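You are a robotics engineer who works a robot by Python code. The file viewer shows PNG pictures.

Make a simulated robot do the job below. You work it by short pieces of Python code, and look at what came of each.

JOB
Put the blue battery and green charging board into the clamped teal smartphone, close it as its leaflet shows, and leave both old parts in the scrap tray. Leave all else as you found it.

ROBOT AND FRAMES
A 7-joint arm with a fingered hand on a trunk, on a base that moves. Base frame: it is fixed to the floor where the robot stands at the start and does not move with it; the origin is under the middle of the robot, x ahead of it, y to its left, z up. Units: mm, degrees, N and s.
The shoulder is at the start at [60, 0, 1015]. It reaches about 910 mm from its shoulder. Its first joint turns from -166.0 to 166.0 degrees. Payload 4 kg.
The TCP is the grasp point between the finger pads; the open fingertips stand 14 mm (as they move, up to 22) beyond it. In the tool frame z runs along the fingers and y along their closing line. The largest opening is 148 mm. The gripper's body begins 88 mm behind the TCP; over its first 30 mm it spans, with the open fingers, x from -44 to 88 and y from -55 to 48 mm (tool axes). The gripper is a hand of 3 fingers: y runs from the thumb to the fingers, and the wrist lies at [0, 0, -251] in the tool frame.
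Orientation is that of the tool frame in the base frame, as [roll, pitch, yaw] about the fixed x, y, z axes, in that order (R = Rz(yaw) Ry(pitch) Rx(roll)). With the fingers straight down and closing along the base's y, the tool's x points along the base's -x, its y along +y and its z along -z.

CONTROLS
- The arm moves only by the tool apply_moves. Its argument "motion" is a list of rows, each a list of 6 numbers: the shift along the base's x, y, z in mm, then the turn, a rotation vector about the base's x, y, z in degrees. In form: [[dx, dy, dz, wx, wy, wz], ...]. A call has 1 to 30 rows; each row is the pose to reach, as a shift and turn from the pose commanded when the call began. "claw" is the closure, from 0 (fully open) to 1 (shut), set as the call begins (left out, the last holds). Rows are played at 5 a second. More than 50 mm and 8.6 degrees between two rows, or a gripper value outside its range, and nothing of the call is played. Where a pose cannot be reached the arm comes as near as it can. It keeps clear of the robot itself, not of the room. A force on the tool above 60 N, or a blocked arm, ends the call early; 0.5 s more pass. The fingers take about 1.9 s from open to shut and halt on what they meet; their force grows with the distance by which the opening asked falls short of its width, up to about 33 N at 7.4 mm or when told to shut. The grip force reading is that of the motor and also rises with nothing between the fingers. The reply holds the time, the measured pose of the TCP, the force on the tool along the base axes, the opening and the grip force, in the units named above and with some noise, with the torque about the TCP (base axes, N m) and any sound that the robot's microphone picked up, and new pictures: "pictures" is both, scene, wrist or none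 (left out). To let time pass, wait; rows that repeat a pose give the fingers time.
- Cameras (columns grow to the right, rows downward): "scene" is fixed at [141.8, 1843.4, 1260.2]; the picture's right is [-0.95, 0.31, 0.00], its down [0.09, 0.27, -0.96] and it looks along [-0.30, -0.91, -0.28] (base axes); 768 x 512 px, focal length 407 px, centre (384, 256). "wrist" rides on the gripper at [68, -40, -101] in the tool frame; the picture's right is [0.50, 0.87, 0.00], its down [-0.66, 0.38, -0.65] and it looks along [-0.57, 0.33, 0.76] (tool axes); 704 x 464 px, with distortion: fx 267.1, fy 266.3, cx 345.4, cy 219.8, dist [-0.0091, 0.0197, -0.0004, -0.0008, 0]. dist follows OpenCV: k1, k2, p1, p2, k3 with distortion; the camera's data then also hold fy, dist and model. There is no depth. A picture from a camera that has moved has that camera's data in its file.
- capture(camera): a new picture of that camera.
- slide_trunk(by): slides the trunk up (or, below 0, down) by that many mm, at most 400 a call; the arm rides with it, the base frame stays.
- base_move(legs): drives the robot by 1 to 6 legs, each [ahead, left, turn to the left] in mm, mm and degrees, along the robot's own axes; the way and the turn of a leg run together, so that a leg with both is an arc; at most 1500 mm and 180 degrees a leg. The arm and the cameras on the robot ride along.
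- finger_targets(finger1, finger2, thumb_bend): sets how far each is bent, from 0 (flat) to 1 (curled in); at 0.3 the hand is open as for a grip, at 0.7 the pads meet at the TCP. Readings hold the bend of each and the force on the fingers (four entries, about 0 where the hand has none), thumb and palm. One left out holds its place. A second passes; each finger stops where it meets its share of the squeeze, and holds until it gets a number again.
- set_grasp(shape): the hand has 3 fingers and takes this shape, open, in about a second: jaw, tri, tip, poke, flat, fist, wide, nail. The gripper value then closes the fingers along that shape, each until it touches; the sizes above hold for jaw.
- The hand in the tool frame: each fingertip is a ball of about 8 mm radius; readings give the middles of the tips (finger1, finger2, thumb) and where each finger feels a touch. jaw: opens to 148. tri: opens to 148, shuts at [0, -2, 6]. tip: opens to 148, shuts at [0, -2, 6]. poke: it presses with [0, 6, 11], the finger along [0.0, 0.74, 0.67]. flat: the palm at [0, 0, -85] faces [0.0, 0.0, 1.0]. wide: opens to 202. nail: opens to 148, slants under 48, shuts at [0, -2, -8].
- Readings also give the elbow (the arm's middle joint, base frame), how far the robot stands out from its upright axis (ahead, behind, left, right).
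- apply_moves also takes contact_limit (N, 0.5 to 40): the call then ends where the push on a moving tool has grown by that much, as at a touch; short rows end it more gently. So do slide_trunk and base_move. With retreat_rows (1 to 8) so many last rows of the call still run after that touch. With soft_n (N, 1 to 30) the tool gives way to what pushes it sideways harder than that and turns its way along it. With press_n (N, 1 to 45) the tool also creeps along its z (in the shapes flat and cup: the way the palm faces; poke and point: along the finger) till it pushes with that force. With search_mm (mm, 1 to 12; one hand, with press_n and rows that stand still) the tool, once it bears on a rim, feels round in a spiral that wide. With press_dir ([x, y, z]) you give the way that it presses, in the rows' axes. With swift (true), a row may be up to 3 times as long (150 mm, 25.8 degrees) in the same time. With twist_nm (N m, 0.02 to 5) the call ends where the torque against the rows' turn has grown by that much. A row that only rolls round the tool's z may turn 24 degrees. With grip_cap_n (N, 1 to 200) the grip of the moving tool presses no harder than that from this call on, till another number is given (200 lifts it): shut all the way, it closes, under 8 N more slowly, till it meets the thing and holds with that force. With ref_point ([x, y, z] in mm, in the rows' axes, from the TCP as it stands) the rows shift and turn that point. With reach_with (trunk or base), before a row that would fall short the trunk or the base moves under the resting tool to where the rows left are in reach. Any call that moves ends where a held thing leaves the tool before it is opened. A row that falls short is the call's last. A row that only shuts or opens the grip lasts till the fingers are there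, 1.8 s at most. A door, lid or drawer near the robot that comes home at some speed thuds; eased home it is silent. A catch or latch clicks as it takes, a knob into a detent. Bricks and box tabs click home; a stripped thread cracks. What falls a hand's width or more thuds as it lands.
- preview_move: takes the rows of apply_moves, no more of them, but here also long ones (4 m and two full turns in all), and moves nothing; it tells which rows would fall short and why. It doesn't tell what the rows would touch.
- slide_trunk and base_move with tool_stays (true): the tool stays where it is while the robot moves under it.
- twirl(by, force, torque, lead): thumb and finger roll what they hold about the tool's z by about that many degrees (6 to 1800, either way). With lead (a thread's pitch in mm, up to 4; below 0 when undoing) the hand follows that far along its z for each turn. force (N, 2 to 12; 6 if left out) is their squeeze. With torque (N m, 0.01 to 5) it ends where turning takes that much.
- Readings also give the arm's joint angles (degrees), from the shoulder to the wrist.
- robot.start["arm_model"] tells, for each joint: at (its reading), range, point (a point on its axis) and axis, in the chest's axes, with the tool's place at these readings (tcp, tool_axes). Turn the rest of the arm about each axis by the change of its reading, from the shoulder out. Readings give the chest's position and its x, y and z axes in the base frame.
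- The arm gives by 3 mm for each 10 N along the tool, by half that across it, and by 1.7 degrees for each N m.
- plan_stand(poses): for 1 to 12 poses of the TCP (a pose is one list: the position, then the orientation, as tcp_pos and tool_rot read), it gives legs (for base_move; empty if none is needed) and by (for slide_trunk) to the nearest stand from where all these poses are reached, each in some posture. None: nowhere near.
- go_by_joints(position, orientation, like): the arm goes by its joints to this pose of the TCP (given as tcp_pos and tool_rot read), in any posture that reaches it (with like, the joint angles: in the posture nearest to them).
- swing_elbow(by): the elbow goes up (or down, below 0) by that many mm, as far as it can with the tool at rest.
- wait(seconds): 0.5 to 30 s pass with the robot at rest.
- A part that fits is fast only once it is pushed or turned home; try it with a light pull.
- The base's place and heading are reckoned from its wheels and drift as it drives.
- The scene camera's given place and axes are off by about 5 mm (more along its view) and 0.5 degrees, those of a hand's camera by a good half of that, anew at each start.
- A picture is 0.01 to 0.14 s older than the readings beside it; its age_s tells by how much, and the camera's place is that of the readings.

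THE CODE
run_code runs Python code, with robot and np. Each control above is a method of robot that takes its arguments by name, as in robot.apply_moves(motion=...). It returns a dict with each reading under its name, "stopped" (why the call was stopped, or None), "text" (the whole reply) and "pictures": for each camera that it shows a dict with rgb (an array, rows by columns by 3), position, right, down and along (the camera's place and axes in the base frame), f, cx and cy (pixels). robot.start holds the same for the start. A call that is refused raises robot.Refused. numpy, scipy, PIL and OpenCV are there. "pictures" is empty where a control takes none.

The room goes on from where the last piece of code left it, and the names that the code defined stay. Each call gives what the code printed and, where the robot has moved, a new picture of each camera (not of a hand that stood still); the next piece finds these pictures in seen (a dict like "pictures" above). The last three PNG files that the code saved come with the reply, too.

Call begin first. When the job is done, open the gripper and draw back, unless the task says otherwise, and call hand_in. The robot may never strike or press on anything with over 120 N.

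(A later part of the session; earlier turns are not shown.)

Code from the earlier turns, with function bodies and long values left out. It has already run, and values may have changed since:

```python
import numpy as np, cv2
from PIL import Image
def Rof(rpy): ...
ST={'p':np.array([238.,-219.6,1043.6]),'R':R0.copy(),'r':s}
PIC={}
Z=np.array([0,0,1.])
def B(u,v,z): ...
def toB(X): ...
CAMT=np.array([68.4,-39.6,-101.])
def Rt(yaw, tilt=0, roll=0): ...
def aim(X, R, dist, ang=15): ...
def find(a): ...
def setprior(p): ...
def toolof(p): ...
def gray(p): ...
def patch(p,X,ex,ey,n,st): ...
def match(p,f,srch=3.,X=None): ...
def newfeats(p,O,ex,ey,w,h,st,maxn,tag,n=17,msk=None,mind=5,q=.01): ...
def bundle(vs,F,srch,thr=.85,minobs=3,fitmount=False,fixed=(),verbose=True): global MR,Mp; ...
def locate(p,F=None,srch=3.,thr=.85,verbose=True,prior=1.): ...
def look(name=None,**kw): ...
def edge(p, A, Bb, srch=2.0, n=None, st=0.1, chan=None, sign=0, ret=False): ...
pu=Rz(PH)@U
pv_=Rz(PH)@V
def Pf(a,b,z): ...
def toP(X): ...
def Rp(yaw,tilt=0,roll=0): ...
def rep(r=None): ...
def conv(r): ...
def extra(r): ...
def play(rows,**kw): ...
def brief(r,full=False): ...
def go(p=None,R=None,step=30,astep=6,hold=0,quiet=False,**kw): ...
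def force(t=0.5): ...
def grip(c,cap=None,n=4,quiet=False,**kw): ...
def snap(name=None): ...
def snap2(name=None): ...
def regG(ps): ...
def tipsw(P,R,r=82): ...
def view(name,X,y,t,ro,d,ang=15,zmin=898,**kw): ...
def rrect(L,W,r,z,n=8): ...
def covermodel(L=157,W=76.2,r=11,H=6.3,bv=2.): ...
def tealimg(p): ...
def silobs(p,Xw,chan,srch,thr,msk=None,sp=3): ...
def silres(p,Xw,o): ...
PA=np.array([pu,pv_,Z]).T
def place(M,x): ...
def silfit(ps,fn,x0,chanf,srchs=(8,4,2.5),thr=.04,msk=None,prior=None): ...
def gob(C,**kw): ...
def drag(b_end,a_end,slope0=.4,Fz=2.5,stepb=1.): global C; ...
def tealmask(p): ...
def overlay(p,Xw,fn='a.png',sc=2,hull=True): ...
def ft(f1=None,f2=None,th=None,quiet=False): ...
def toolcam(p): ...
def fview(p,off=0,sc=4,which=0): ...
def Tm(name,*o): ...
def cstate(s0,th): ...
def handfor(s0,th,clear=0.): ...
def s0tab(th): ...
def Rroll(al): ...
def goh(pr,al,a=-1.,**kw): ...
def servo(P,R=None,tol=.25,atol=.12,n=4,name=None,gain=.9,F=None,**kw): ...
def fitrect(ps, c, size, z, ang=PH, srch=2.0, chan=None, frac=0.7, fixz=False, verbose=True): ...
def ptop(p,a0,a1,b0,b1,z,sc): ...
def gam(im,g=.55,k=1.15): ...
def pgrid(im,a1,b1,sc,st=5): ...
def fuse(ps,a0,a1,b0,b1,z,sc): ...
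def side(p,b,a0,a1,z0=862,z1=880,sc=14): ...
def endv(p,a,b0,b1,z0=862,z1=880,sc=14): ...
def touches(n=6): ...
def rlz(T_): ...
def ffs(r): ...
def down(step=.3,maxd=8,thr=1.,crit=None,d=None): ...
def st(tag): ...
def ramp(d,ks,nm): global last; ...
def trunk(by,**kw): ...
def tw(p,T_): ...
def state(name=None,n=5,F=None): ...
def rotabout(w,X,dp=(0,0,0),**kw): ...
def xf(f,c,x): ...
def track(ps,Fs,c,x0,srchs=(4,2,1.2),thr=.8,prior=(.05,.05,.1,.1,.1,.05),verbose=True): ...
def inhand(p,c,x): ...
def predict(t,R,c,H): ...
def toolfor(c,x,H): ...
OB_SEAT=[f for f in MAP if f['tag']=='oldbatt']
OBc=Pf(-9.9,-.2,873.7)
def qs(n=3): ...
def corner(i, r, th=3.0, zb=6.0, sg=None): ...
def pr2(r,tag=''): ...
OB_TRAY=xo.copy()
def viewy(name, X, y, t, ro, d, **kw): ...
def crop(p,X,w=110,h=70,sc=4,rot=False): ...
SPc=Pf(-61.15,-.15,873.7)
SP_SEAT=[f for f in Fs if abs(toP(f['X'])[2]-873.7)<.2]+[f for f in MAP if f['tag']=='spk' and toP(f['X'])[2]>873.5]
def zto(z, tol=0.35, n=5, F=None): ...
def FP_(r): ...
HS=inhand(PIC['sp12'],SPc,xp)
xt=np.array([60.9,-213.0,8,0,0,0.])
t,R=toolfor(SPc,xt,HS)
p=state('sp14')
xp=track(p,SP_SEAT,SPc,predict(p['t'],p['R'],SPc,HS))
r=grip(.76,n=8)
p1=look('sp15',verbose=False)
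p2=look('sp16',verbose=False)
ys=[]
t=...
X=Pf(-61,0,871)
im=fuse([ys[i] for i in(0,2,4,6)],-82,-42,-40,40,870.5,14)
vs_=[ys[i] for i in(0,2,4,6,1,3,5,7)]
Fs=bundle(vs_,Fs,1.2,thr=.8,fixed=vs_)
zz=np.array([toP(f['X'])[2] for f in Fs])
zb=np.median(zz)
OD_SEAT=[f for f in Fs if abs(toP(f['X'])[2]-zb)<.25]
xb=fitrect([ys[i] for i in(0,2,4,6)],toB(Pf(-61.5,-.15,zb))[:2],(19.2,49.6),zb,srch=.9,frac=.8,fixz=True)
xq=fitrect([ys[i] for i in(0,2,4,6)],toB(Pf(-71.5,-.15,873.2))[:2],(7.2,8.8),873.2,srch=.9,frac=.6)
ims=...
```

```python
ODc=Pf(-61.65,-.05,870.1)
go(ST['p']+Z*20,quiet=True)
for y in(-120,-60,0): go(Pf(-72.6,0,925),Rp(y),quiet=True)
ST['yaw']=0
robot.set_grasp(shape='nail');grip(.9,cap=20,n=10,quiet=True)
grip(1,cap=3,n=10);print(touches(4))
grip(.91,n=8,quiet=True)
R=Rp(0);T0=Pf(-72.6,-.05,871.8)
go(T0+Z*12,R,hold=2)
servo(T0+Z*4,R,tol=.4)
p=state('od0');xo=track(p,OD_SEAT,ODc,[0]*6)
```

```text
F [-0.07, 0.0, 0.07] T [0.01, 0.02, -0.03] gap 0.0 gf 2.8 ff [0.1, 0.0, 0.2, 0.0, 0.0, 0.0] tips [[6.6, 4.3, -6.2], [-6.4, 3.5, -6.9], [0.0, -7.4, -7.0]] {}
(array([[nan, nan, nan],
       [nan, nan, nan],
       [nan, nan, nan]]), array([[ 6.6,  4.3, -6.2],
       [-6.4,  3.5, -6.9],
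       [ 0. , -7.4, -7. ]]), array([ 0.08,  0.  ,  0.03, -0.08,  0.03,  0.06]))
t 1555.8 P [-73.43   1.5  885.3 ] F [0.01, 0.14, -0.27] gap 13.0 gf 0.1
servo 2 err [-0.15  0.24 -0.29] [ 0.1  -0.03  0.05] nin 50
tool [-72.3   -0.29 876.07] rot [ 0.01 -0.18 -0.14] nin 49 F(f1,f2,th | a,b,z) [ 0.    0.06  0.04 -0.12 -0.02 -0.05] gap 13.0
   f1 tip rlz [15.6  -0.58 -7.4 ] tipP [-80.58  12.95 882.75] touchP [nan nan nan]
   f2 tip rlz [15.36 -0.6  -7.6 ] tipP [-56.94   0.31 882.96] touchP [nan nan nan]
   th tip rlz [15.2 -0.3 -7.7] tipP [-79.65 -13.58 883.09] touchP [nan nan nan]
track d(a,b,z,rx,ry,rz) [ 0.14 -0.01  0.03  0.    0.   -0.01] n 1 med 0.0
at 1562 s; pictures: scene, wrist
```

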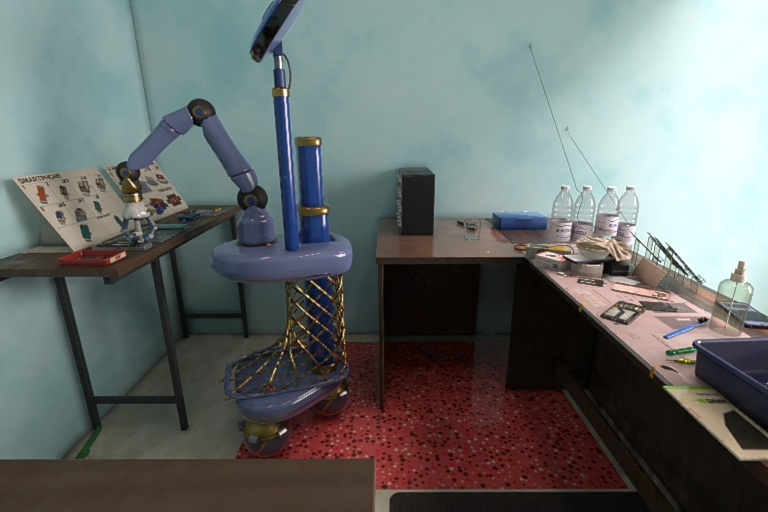

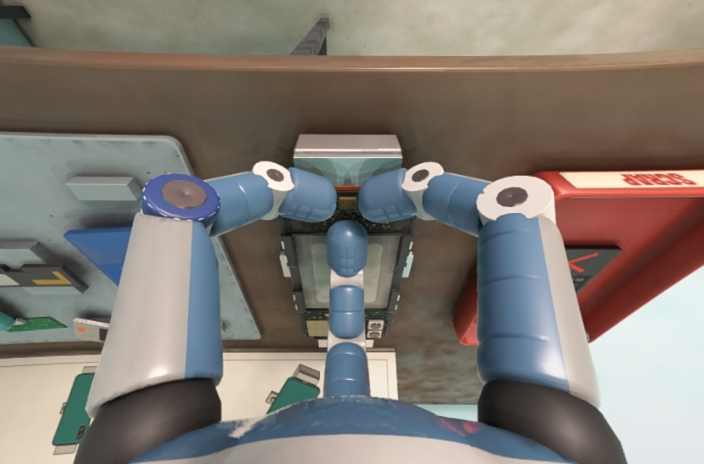

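```python
r=down(.4,7,.5)
p=state('od1')
```

```text
tool [-72.39  -0.44 870.7 ] rot [-0.01 -0.18 -0.13] nin 46 F(f1,f2,th | a,b,z) [0.04 0.12 1.1  0.14 0.28 1.24] gap 13.5
   f1 tip rlz [15.6  -0.58 -7.4 ] tipP [-80.68  12.8  877.37] touchP [nan nan nan]
   f2 tip rlz [14.86  0.26 -8.1 ] tipP [-57.53  -0.7  878.09] touchP [nan nan nan]
   th tip rlz [14.98  0.28 -7.94] tipP [-80.14 -13.25 877.97] touchP [-74.09  -9.93 870.5 ]
at 1577 s; pictures: scene, wrist
```

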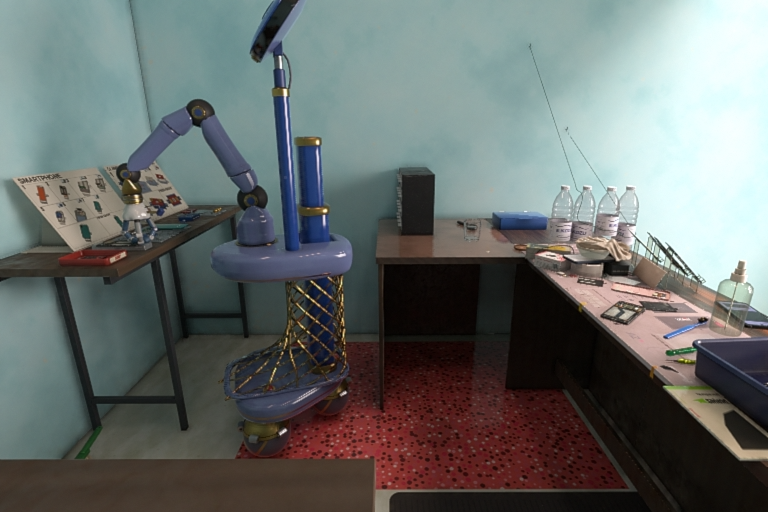

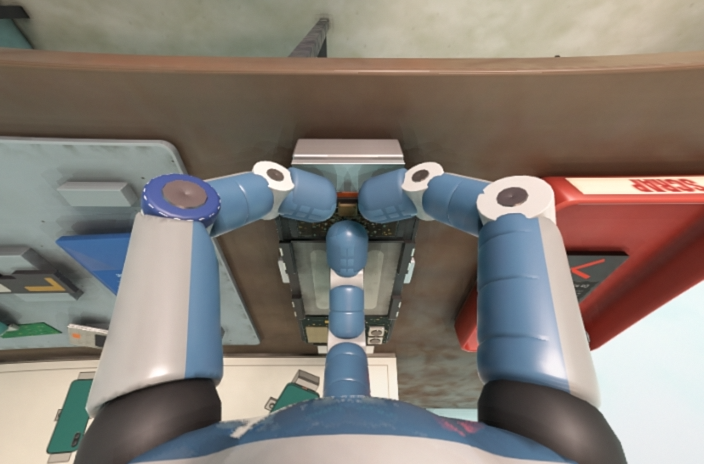

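```python
go(ST['p']+Z*1.,hold=2,quiet=True);zto(871.5,tol=.4,n=3)
r=grip(1,cap=4,n=12)
p=state('od2');xo=track(p,OD_SEAT,ODc,[0]*6)
```

```text
zto 0 [-72.4   -0.32 871.62] [0.  0.  0.1]
 F [0.84, 0.7, 0.75] T [0.0, 0.03, 0.01] gap 4.6 gf 3.7 ff [3.0, 3.0, 0.0, 0.1, 1.5, 0.0] tips [[9.0, 5.1, -7.8], [-8.4, 4.8, -8.3], [-0.5, -10.2, -7.2]] {'touch': [[4.3, 2.0, -1.0], [-4.3, 1.8, -0.2], [-0.3, -4.9, -0.5]]}
tool [-72.26  -0.09 871.86] rot [ 0.03 -0.18 -0.11] nin 46 F(f1,f2,th | a,b,z) [2.96 3.   1.5  0.78 1.09 0.82] gap 4.6
   f1 tip rlz [10.34 -0.08 -7.8 ] tipP [-77.49   8.84 878.95] touchP [-75.63   3.99 872.14]
   f2 tip rlz [ 9.67  0.04 -8.3 ] tipP [-62.58  -0.13 879.46] touchP [-68.    -0.31 872.02]
   th tip rlz [10.2 -0.5 -7.2] tipP [-76.93  -9.16 878.38] touchP [-74.6   -4.14 872.11]
track d(a,b,z,rx,ry,rz) [ 0.15  0.03  0.04  0.01 -0.   -0.04] n 1 med 0.0
at 1584 s; pictures: scene, wrist
```

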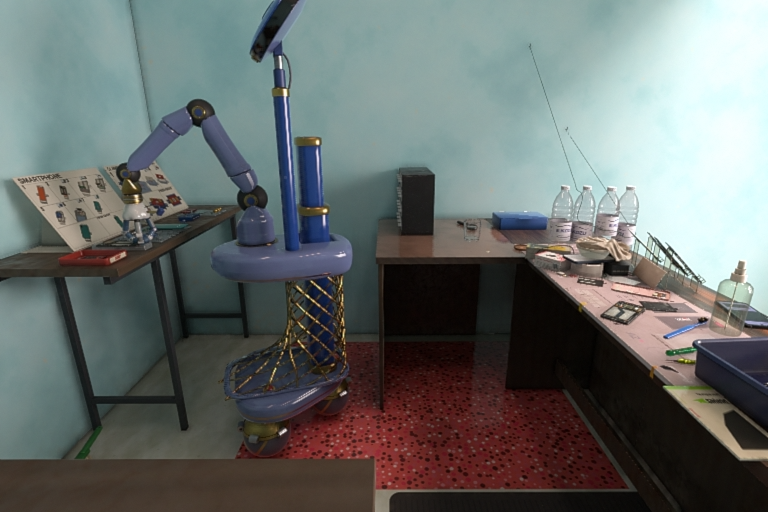

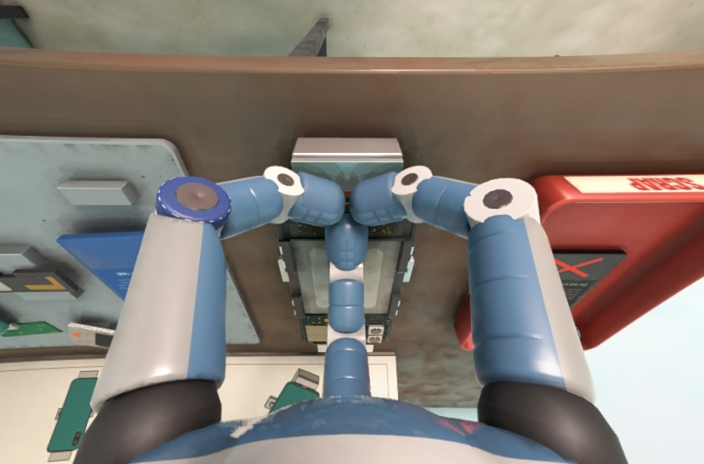

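```python
OD_GRIP=dict(t=PIC['od2']['t'].copy(),R=PIC['od2']['R'].copy())
popped=False
for k in range(14):
    f=FP_(ST['r']);d=(Z*.5 if f[2]>-.6 else 0*Z)+(pu*.5 if k>0 else 0*pu)
    r=go(ST['p']+d,hold=2,quiet=True);print(k,FP_(r),ffs(r),r['finger_gap'])
    if 'heard' in r or r['stopped']: popped='heard' in r;break
    if np.linalg.norm(FP_(r))>8: break
if popped and not r['stopped']: r=go(ST['p']+Z*3-pu*1.5,step=1,hold=3,quiet=True);print(FP_(r),ffs(r))
p=state('od3');xo=track(p,OD_SEAT,ODc,[0,0,2.5*popped,0,0,0])
```

```text
0 [0.88 1.02 1.08] [3.  3.1 1.5] 4.6
1 [-1.14  2.    0.9 ] [5.3 2.7 2.1] 4.9
2 [-2.12  0.98 -0.36] [3.7 2.4 2.8] 4.9
3 [-1.81  0.83 -1.17] [3.5 2.2 3.2] 4.9
4 [-2.61  0.05 -1.41] [3.6 2.1 3.2] 4.9
HEARD pop
5 [-0.36  0.15 -0.15] [2.9 2.5 2.8] 4.9
[0.22 0.31 0.23] [3.  1.7 2.5]
tool [-70.92  -0.38 876.31] rot [ 0.01 -0.15 -0.13] nin 55 F(f1,f2,th | a,b,z) [ 1.22  0.86  1.12 -0.13  0.18  0.07] gap 0.1
   f1 tip rlz [ 8.17 -0.33 -8.  ] tipP [-75.28   6.55 883.61] touchP [-73.5    3.25 876.76]
   f2 tip rlz [ 8.44 -0.18 -7.68] tipP [-62.47  -0.19 883.29] touchP [-66.41  -0.27 876.41]
   th tip rlz [ 9.   -0.06 -7.66] tipP [-75.37  -8.19 883.29] touchP [-73.79  -5.24 876.82]
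track: none
at 1594 s; pictures: scene, wrist
```

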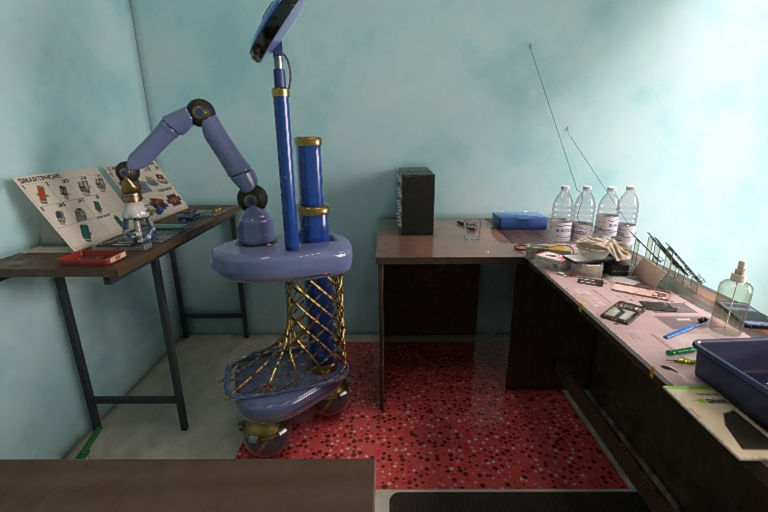

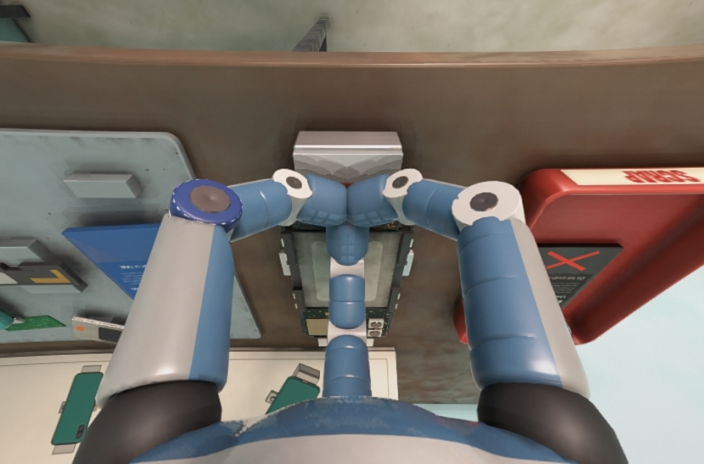

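```python
ims=[]
def zoom(p,box=(266,160,426,270),sc=5): return gam(cv2.resize(p['rgb'][box[1]:box[3],box[0]:box[2]],None,fx=sc,fy=sc,interpolation=cv2.INTER_CUBIC),.5,1.3)[::-1,::-1]
r=go(ST['p']+Z*4,step=1,hold=3,quiet=True)
p=state('od4')
Image.fromarray(np.vstack([np.hstack([zoom(PIC['od1']),zoom(PIC['od2'])]),np.hstack([zoom(PIC['od3']),zoom(PIC['od4'])])])).save('a.png')
```

```text
!! STOP stopped in row 3: the held thing left the tool; the commanded pose is now the measured one [] [446.11 354.03 878.2 ]
tool [-70.95  -0.29 878.14] rot [ 0.02 -0.03 -0.01] nin 66 F(f1,f2,th | a,b,z) [0.04 0.04 0.04 0.08 0.16 0.02] gap 0.1
   f1 tip rlz [ 6.44 -0.25 -7.1 ] tipP [-74.38   5.17 884.53] touchP [nan nan nan]
   f2 tip rlz [ 6.38 -1.05 -6.5 ] tipP [-64.56   0.76 883.94] touchP [nan nan nan]
   th tip rlz [ 7.3  0.9 -7.4] tipP [-75.38  -6.15 884.85] touchP [nan nan nan]
at 1598 s; pictures: scene, wrist, a.png
```

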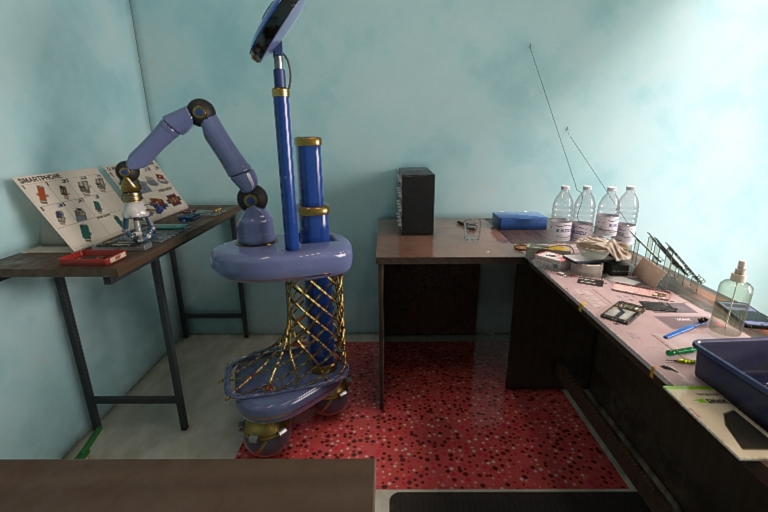

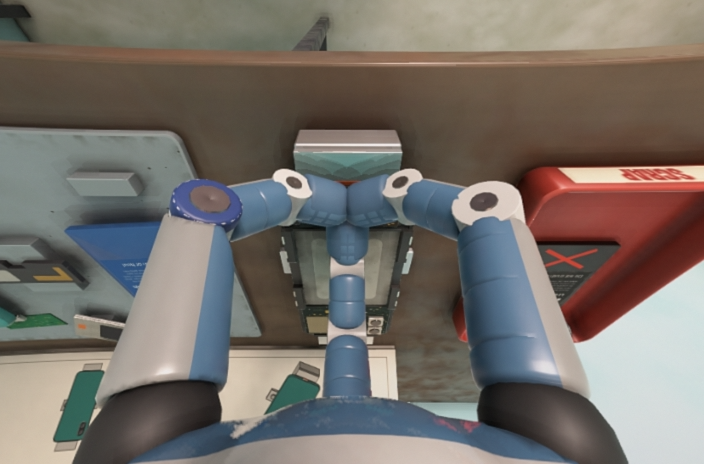

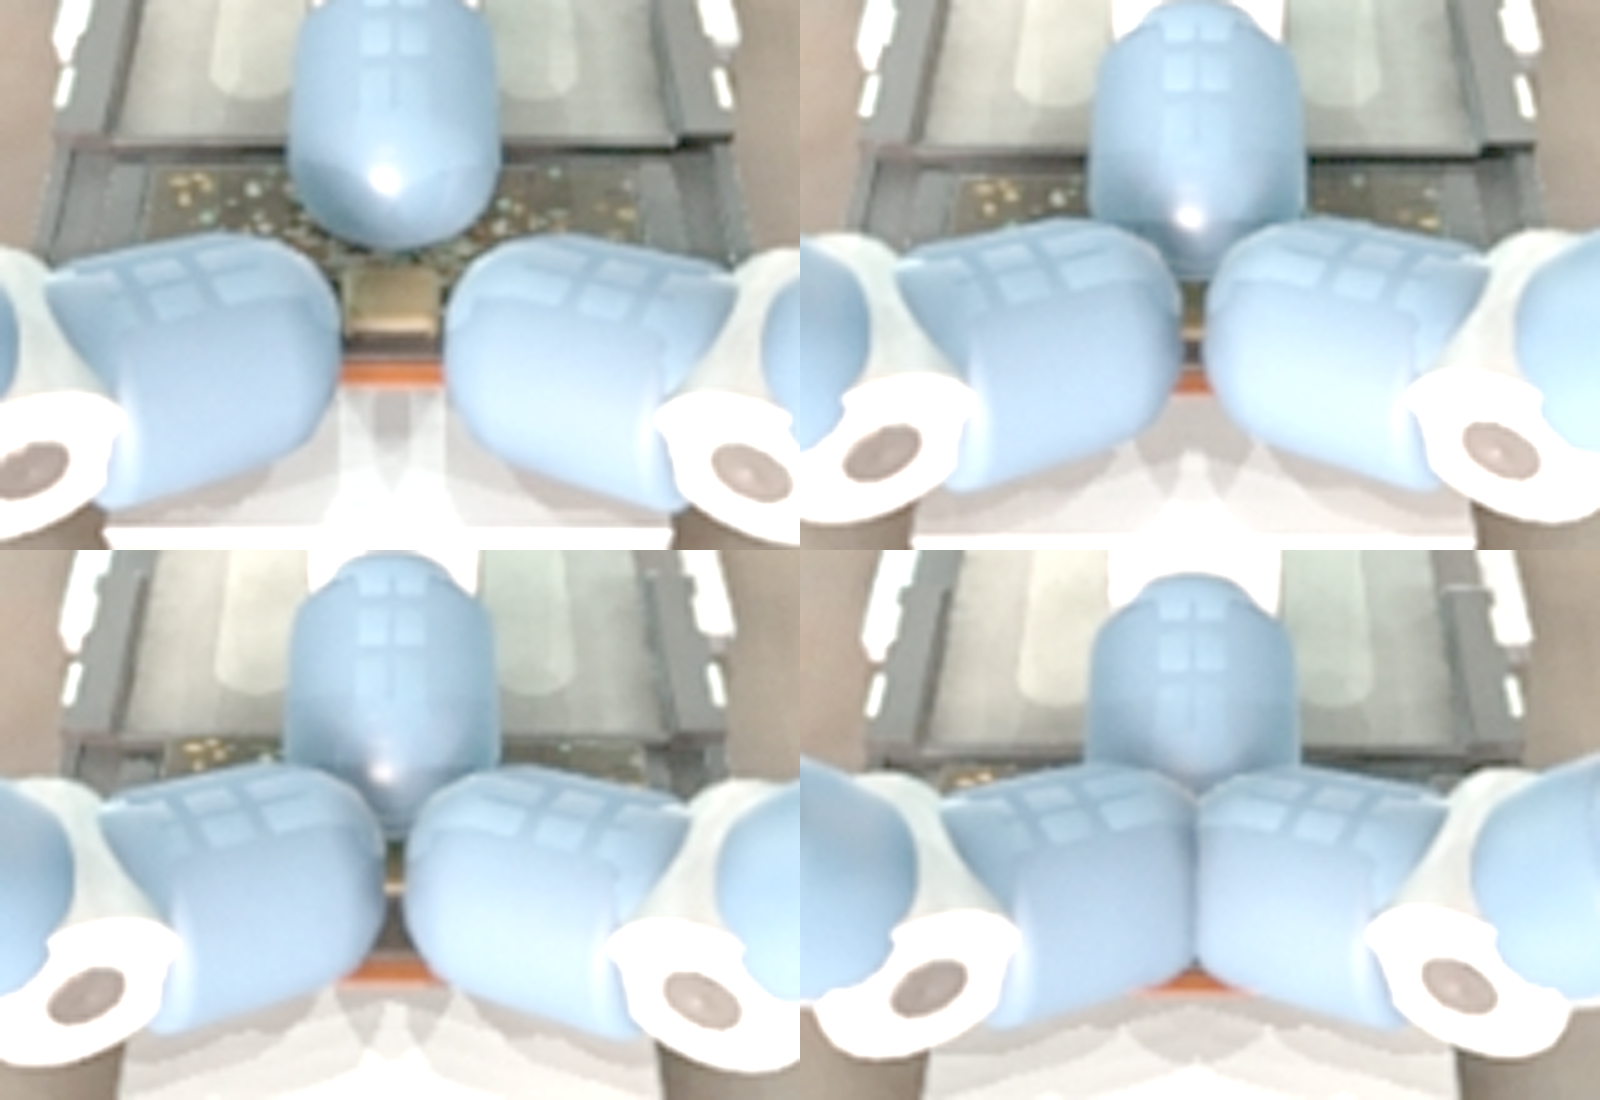

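```python
grip(.7,cap=10,n=8,quiet=True)
go(ST['p']+Z*8+pu*8,hold=2,quiet=True)
p=look('od5');xo=track(p,OD_SEAT,ODc,[0]*6)
Image.fromarray(zoom(p,(246,110,446,250),5)).save('a.png')
```

```text
loc n 63 59 med 0.18 dx [ 0.39 -0.49  0.69  0.02 -0.01  0.04] tool [454.89 353.77 887.38] -cmd [ 0.78 -0.32  1.18] [ 0.03 -0.02 -0.  ]
track d(a,b,z,rx,ry,rz) [-1.17  2.76  1.08 -0.06 -0.11 -4.02] n 39 med 0.03
at 1601 s; pictures: scene, wrist, a.png
```

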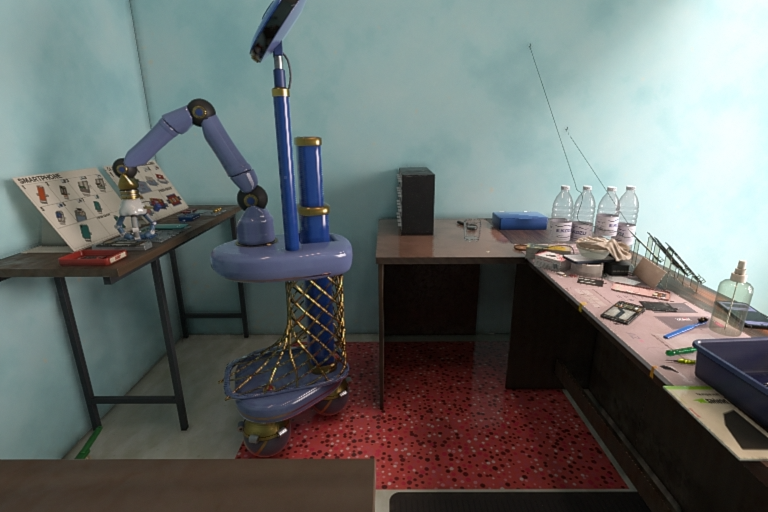

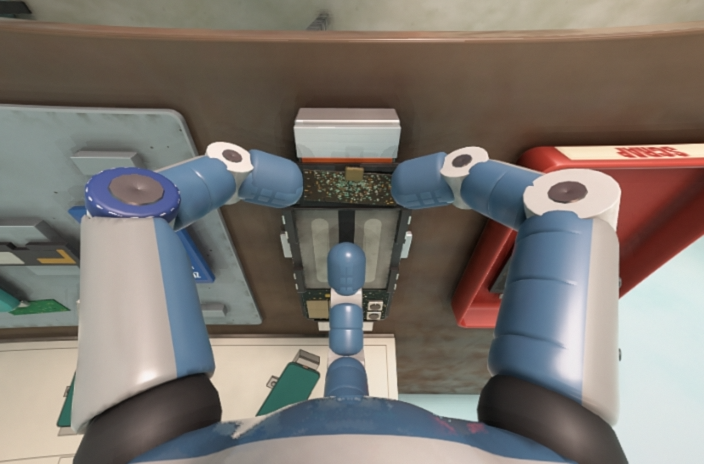

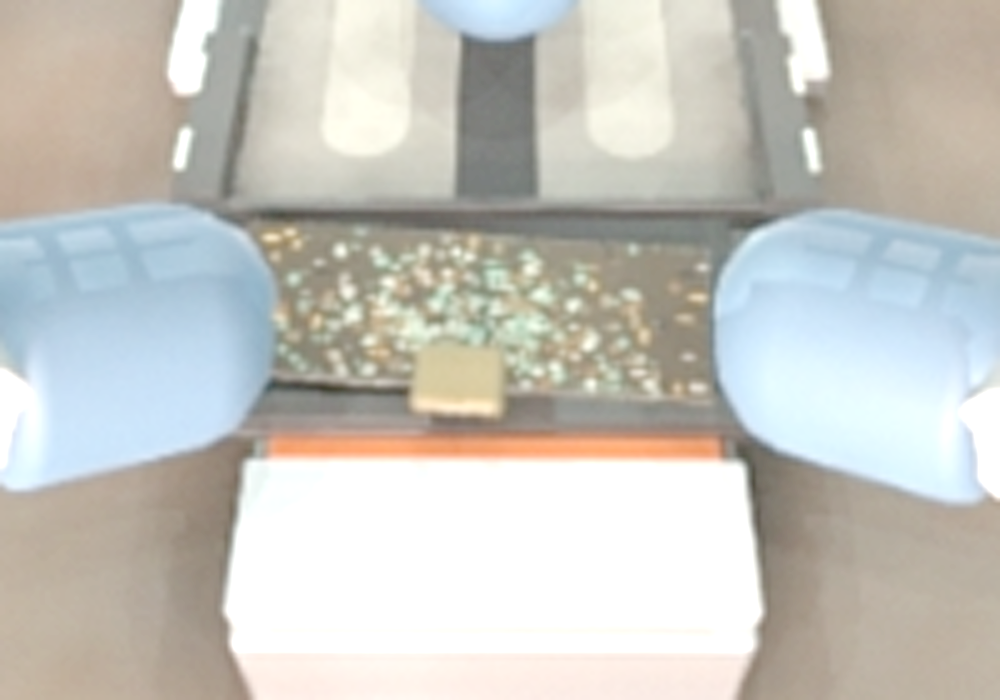

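```python
def portpose(c,x,dz=0.35):
    Rb=PA@Rof(x[3:6])@PA.T
    return c+PA@x[:3]+Rb@(pu*-10.9+Z*dz),Rb@Rp(0)
grip(.91,n=10,quiet=True)
T0,R=portpose(ODc,xo*[1,1,1,0,0,1]);print(toP(T0))
go(T0+Z*6,R,hold=2,quiet=True)
servo(T0+Z*3,R,tol=.35,n=4)
p=zto(T0[2]+.1,tol=.3,n=5)
p=state('od6')
```

```text
[-73.7    3.48 871.53]
servo 4 err [-0.18 -0.21 -0.31] [ 0.05 -0.02 -0.28] nin 40
zto 1 [-73.92   3.83 871.62] [0. 0. 0.]
tool [-73.94   3.85 871.66] rot [0.01 0.06 0.26] nin 41 F(f1,f2,th | a,b,z) [ 0.02  0.06  0.08 -0.05  0.12  0.08] gap 14.0
   f1 tip rlz [13.83  0.56 -7.1 ] tipP [-79.55  16.51 878.04] touchP [nan nan nan]
   f2 tip rlz [14.88 -0.76 -8.4 ] tipP [-59.04   3.65 879.36] touchP [nan nan nan]
   th tip rlz [15.4 -1.1 -7.8] tipP [-81.58  -9.55 878.78] touchP [nan nan nan]
at 1615 s; pictures: scene, wrist
```

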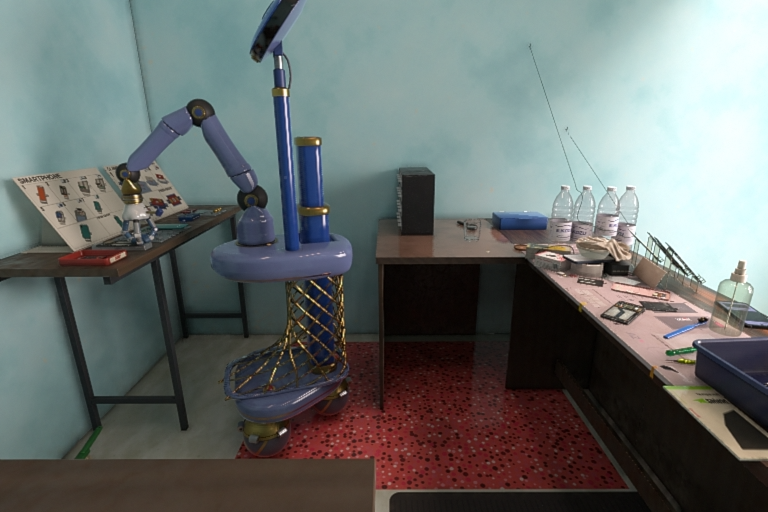

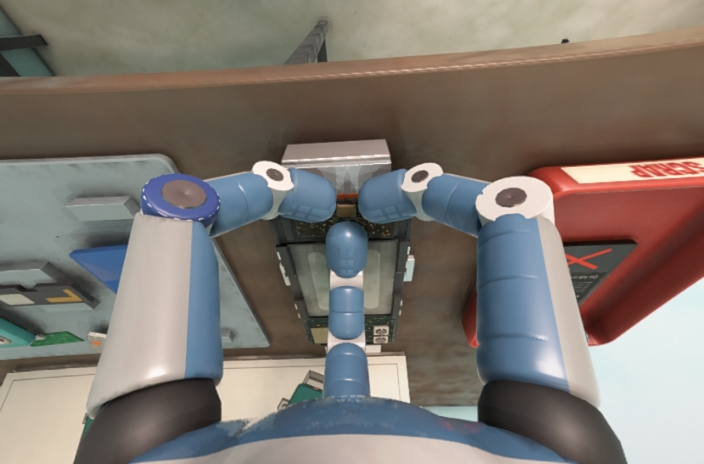

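```python
r=grip(1,cap=2,n=12)
p=state('od7')
r=go(ST['p']+Z*3,step=.7,hold=3,quiet=True)
for k in range(4):
    r=force(1.5)[1];print(ffs(r),r['finger_gap'],r.get('touch'))
p=state('od8')
Image.fromarray(np.hstack([zoom(PIC['od7']),zoom(PIC['od8'])])).save('a.png')
```

```text
F [-0.14, 0.4, 1.27] T [-0.01, 0.0, 0.0] gap 5.9 gf 2.0 ff [1.1, 2.0, 0.0, 0.0, 1.6, 0.0] tips [[9.2, 5.3, -8.3], [-10.0, 6.1, -9.3], [-0.4, -9.5, -9.5]] {'touch': [[3.7, 1.8, -2.7], [-5.9, 3.3, -2.9], [-0.6, -4.7, -1.7]]}
tool [-73.87   3.86 871.98] rot [-0.02  0.05  0.23] nin 45 F(f1,f2,th | a,b,z) [ 1.    1.9   1.6  -0.31 -0.03  1.11] gap 6.0
   f1 tip rlz [10.62 -0.01 -8.3 ] tipP [-78.56  13.4  879.56] touchP [-75.74   8.36 873.29]
   f2 tip rlz [11.71 -0.28 -9.3 ] tipP [-62.16   3.38 880.58] touchP [-67.5    4.53 873.39]
   th tip rlz [ 9.5 -0.4 -9.5] tipP [-78.82  -4.24 880.8 ] touchP [-75.67  -0.78 873.29]
[1.1 1.1 1. ] 5.4 [[4.5, 2.6, -1.1], [-5.0, 2.3, -0.8], [-0.1, -5.0, -2.0]]
[1.1 1.  1.1] 5.4 [[4.2, 3.5, -1.1], [-4.8, 1.8, -1.5], [0.0, -5.5, -1.8]]
[0.9 1.2 1.1] 5.4 [[4.0, 2.8, -1.4], [-5.0, 2.4, -0.5], [-0.5, -5.2, -1.3]]
[1.1 1.1 1. ] 5.4 [[3.8, 2.8, -0.6], [-4.9, 2.2, -1.0], [0.8, -4.8, -1.8]]
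tool [-73.4    5.01 874.  ] rot [0.02 0.04 0.25] nin 44 F(f1,f2,th | a,b,z) [ 1.86  1.38  1.54 -0.08  0.15  0.18] gap 5.6
   f1 tip rlz [10.62 -0.01 -8.3 ] tipP [-78.1   14.54 881.58] touchP [-74.96   9.57 874.27]
   f2 tip rlz [10.64  0.37 -8.9 ] tipP [-62.8    3.95 882.2 ] touchP [-68.71   5.29 874.1 ]
   th tip rlz [10.7 -0.3 -8.1] tipP [-79.09  -4.04 881.41] touchP [-75.93   0.76 875.36]
at 1632 s; pictures: scene, wrist, a.png
```

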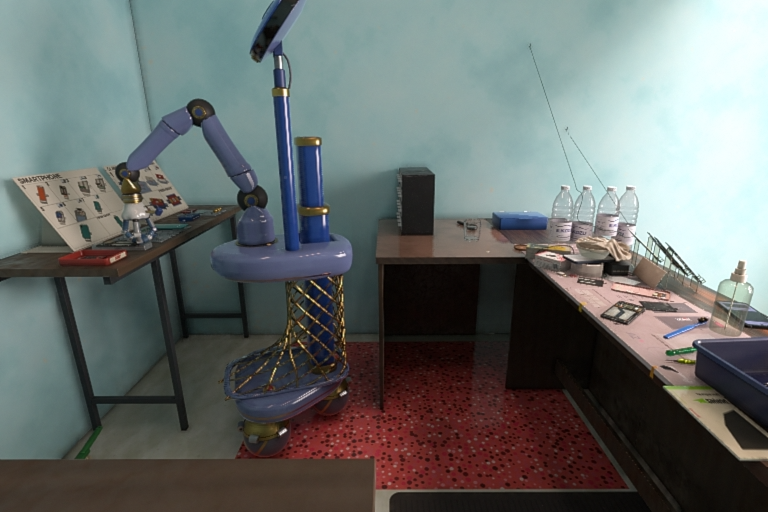

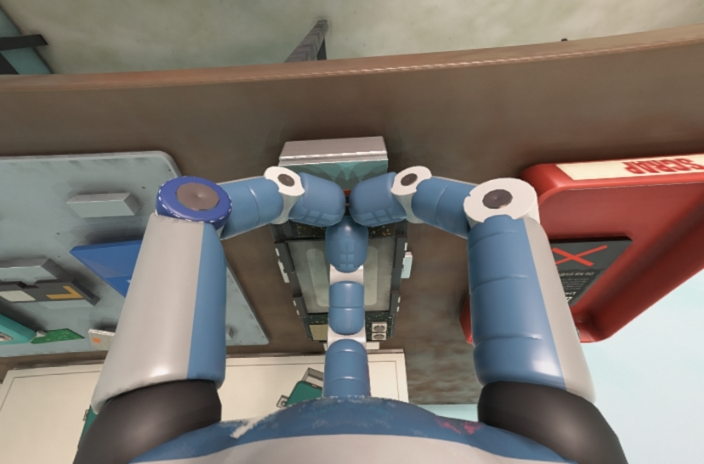

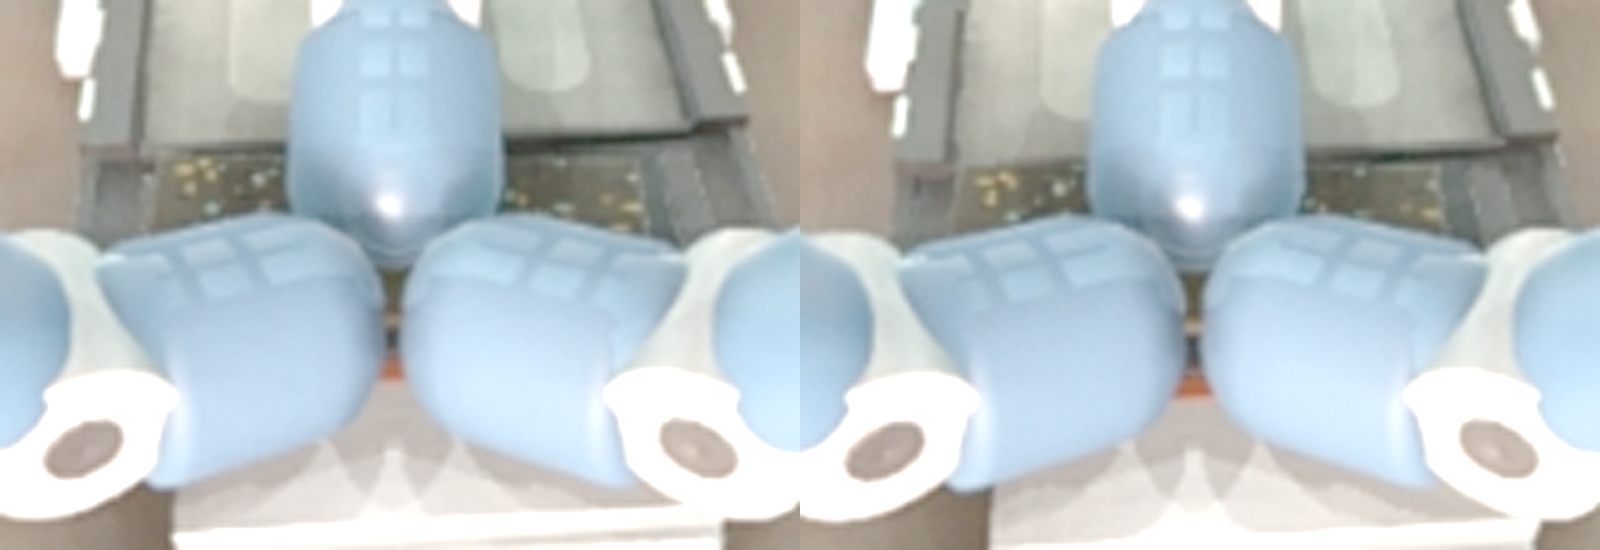

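```python
r=go(ST['p']+Z*6,step=1,hold=3,quiet=True);print(ffs(r),r['finger_gap'])
p=look('od9',verbose=False)
force(4);p2=look('od10',verbose=False);print(ffs(ST['r']),ST['r']['finger_gap'],ST['r'].get('touch'))
Image.fromarray(np.hstack([zoom(PIC['od9']),zoom(PIC['od10'])])).save('a.png')
```

```text
[1.8 1.5 1.5] 5.6
[1.8 1.3 1.6] 5.5 [[3.1, 3.2, -1.5], [-4.7, 3.3, -1.5], [-1.5, -5.0, -1.8]]
at 1639 s; pictures: scene, wrist, a.png
```

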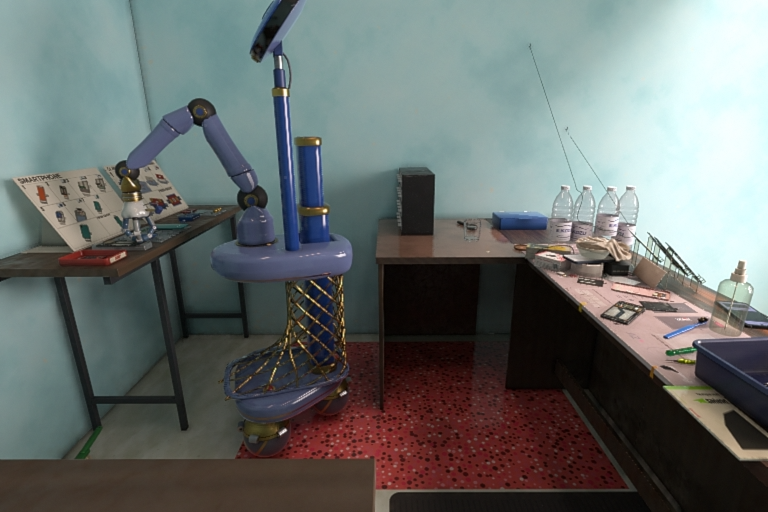

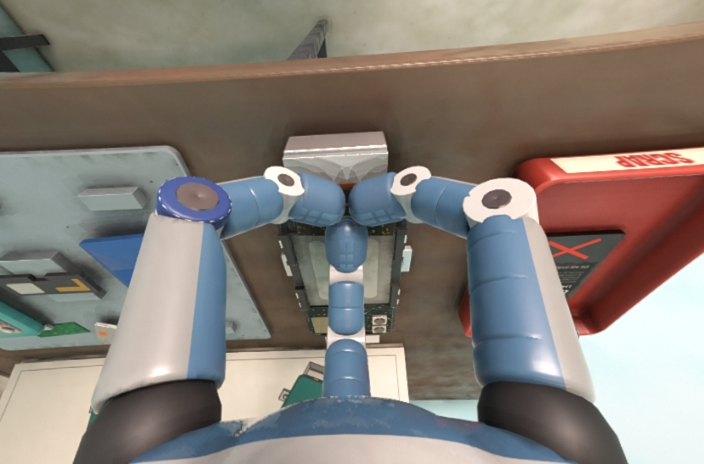

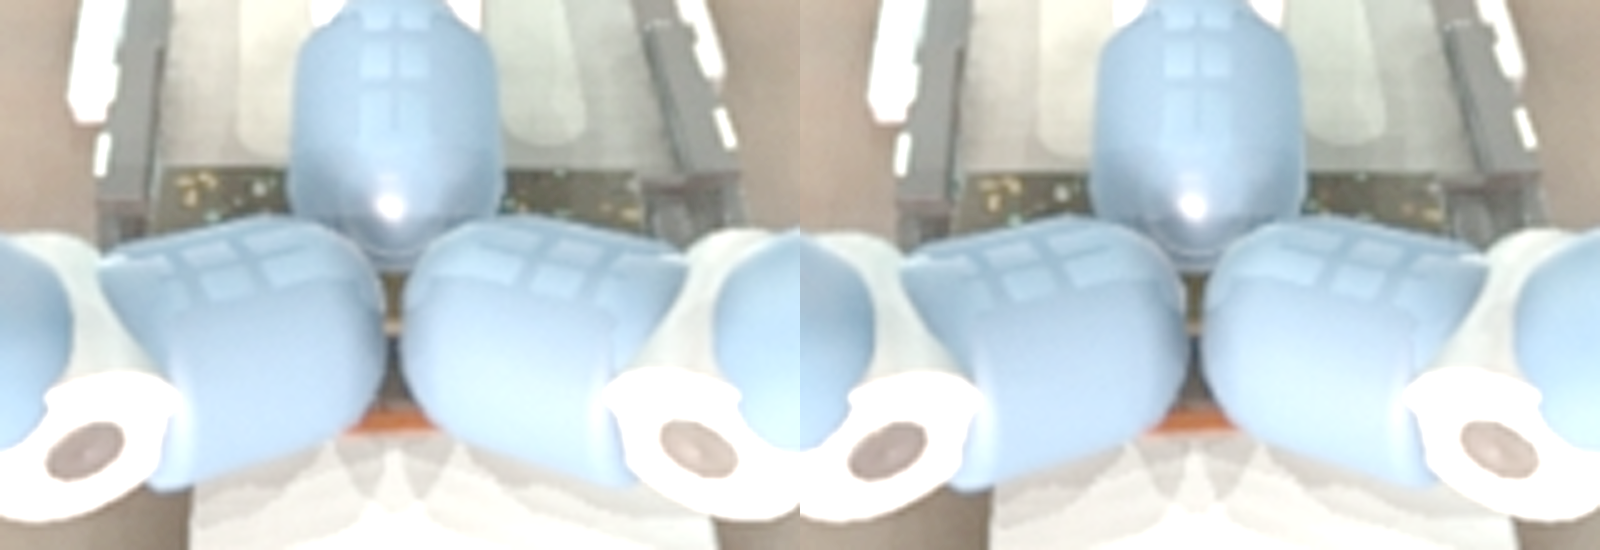

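```python
go(ST['p']+Z*3,step=1.5,quiet=True)
r=go(Pf(-47,148,883),Rp(0),step=5,astep=1,hold=2,quiet=True);print(ffs(r),r['finger_gap'])
p=look('od11')
if ffs(r).min()>.5:
    r=go(ST['p']+Pf(-47,148,857)-p['t'],step=3,hold=2,quiet=True);print(ffs(r),FP_(r))
    p=look('od12')
    r=down(.6,7,0,crit=lambda r:FP_(r)[2]>.9);print(ffs(r),FP_(r),toP(r['tcp_pos']))
    p=look('od13')
```

```text
[1.5 1.2 1.2] 5.7
loc n 23 18 med 0.31 dx [-0.19 -0.22  0.09  0.02  0.02 -0.03] tool [471.58 501.61 882.74] -cmd [ 1.29 -0.35 -0.26] [ 0.05 -0.23 -0.18]
[1.6 1.1 1.3] [-0.03  0.07 -0.02]
loc n 10 9 med 0.21 dx [ 0.22 -0.2   0.21 -0.   -0.   -0.03] tool [471.11 501.54 856.93] -cmd [ 2.11 -0.77 -0.33] [ 0.03 -0.28 -0.15]
[1.  1.4 1.9] [-0.21 -0.19  1.07] [-45.47 149.18 855.37]
loc n 10 8 med 0.16 dx [-0.82 -0.29  0.26 -0.02  0.02 -0.04] tool [470.82 502.32 854.73] -cmd [ 1.82  0.01 -0.13] [ 0.08 -0.25 -0.17]
at 1654 s; pictures: scene, wrist
```

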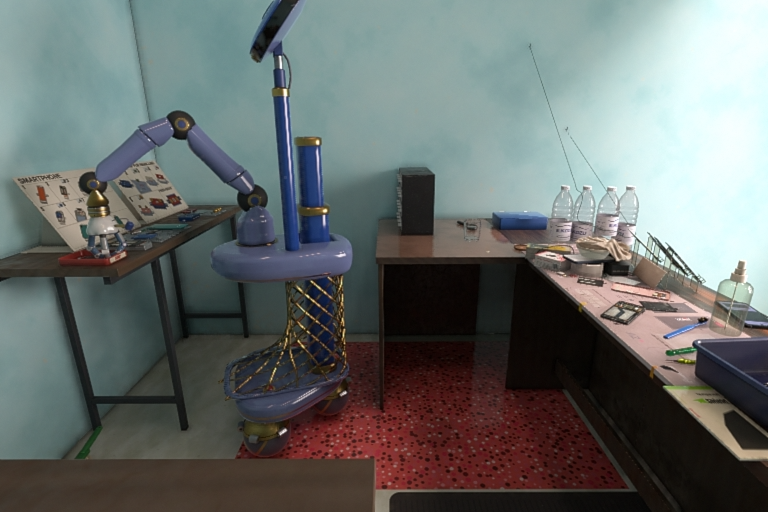

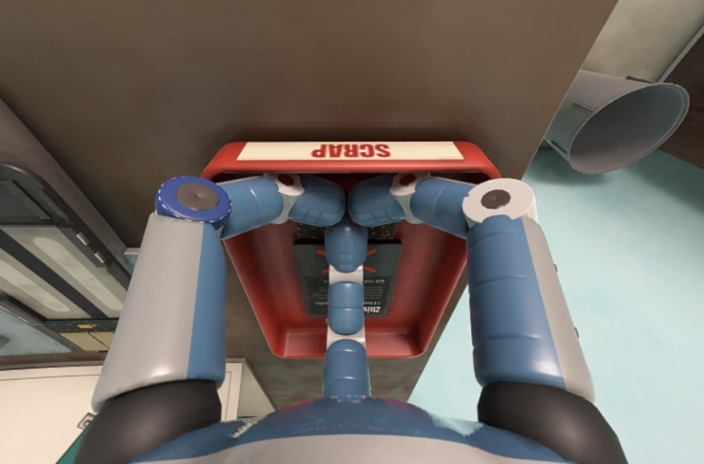

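```python
r=grip(.92,n=8)
go(ST['p']+Z*8,step=3,quiet=True);go(ST['p']+Z*35,step=10,hold=1,quiet=True)
grip(.7,cap=10,n=6,quiet=True)
go(ST['p']+Z*15+pu*22,hold=2,quiet=True)
p=look('od14');xo=track(p,OD_SEAT,ODc,[-47.3+10.9+61.65,148.3,-17.5,0,0,0])
print(track(p,OB_SEAT,OBc,OB_TRAY))
```

```text
F [0.55, -0.07, 0.88] T [-0.02, 0.0, 0.03] gap 11.6 gf 0.0 ff [0.1, 0.8, 0.0, 0.0, 0.7, 0.0] tips [[11.7, 5.9, -7.3], [-10.8, 7.0, -9.4], [-0.1, -13.5, -7.8]] {'touch': [None, [-20.5, 12.3, -3.0], [7.1, -45.2, -19.2]]}
loc n 28 22 med 0.29 dx [ 0.09 -0.57  0.34 -0.04  0.04  0.01] tool [492.39 501.86 912.3 ] -cmd [ 1.39 -0.63 -0.56] [ 0.03 -0.28 -0.13]
track d(a,b,z,rx,ry,rz) [ 26.97 147.52 -17.18   0.15  -0.48  -0.  ] n 43 med 0.04
track d(a,b,z,rx,ry,rz) [ 25.38 148.77 -16.92   0.11  -0.14   0.41] n 42 med 0.06
[ 25.38 148.77 -16.92   0.11  -0.14   0.41]
at 1662 s; pictures: scene, wrist
```

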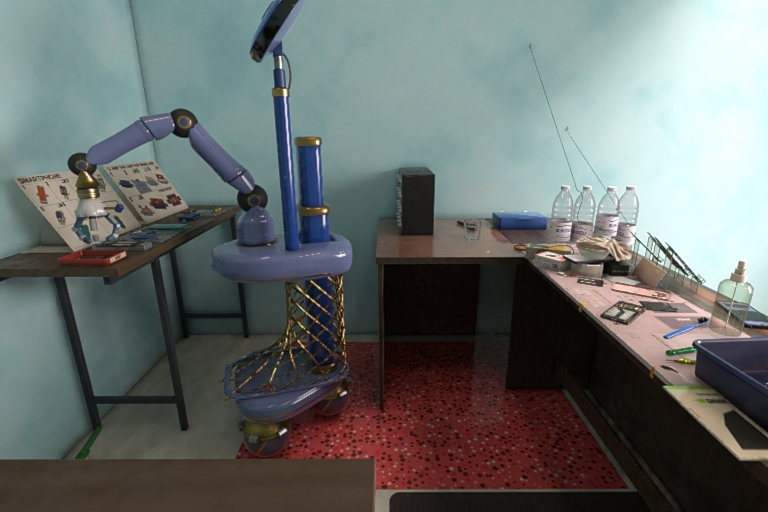

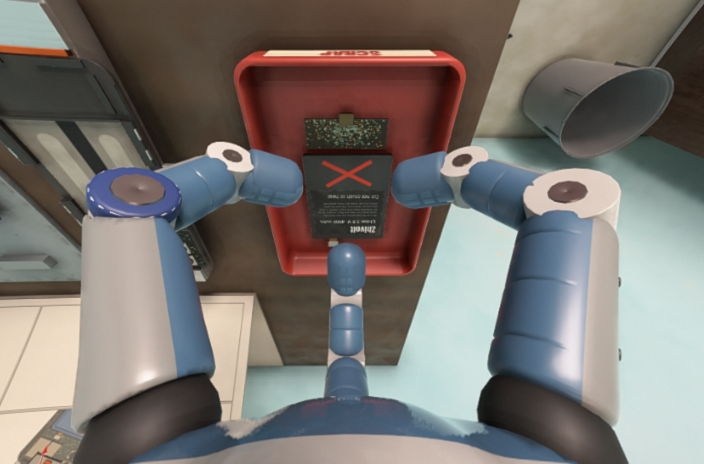

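```python
go(ST['p']+Z*20,quiet=True);go(Pf(-55,0,930),Rp(0),hold=1,quiet=True)
robot.set_grasp(shape='jaw');grip(0,cap=20,n=8,quiet=True)
eb=[viewy('eb%d'%i,X,y,t,ro,d,ang=an,zmin=893) for i,(X,y,t,ro,d,an) in enumerate([(Pf(-55,0,871),0,0,0,105,15),(Pf(-50,0,871),-90,0,0,105,15)])]
im=fuse(eb,-82,-42,-40,40,869.8,14)
Image.fromarray(pgrid(gam(im.astype(np.uint8)),-42,40,14,5)).save('c.png')
go(ST['p']+Z*30,quiet=True)
print(toP(B(599,78,853.4)))
XB=B(597,78,853.4)
def clear_leaf(P,R):
    T_=tipsw(P,R);bb=np.array([toB(t) for t in T_]);return (660+(bb[:,2]-853)/np.tan(np.radians(60))-bb[:,0]).min()
for (y,t,d,an) in [(-90,0,125,15),(-60,0,125,15),(-30,0,125,15),(-120,0,125,15),(-180,0,125,15),(0,0,125,15),(-90,0,140,5)]:
    R=Rt(y,t,0);P=aim(XB,R,d,an);print(y,toB(P),clear_leaf(P,R).round(1),tipsw(P,R)[:,2].min().round(1),toB(P+R@CAMT))
```

```text
loc n 112 105 med 0.12 dx [ 0.38 -0.39 -0.62  0.02 -0.01  0.03] tool [477.51 353.45 903.14] -cmd [ 0.27 -0.56 -2.13] [ 0.09  0.11 -0.14]
loc n 112 104 med 0.17 dx [ 0.62 -0.44 -0.22  0.05  0.01 -0.07] tool [470.11 340.32 905.38] -cmd [1.5  0.11 0.11] [ 0.24 -0.03 -0.01]
[  78.23 -277.    853.4 ]
-90 [597.11  53.31 864.98] -4.7 859.0 [597.01 132.35 965.98]
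-60 [609.44  56.67 864.98] 13.0 859.0 [569.84 125.07 965.98]
-30 [618.44  65.75 864.98] -26.0 859.0 [549.94 105.18 965.98]
-120 [584.75  56.56 864.98] -3.3 859.0 [624.18 125.06 965.98]
-180 [572.31  77.89 864.98] 50.1 859.0 [651.35  77.99 965.98]
0 [621.69  78.11 864.98] -40.2 859.0 [542.65  78.01 965.98]
-90 [597.11  80.8  866.  ] -4.1 860.0 [597.02 159.83 967.  ]
at 1674 s; pictures: scene, wrist, c.png
```

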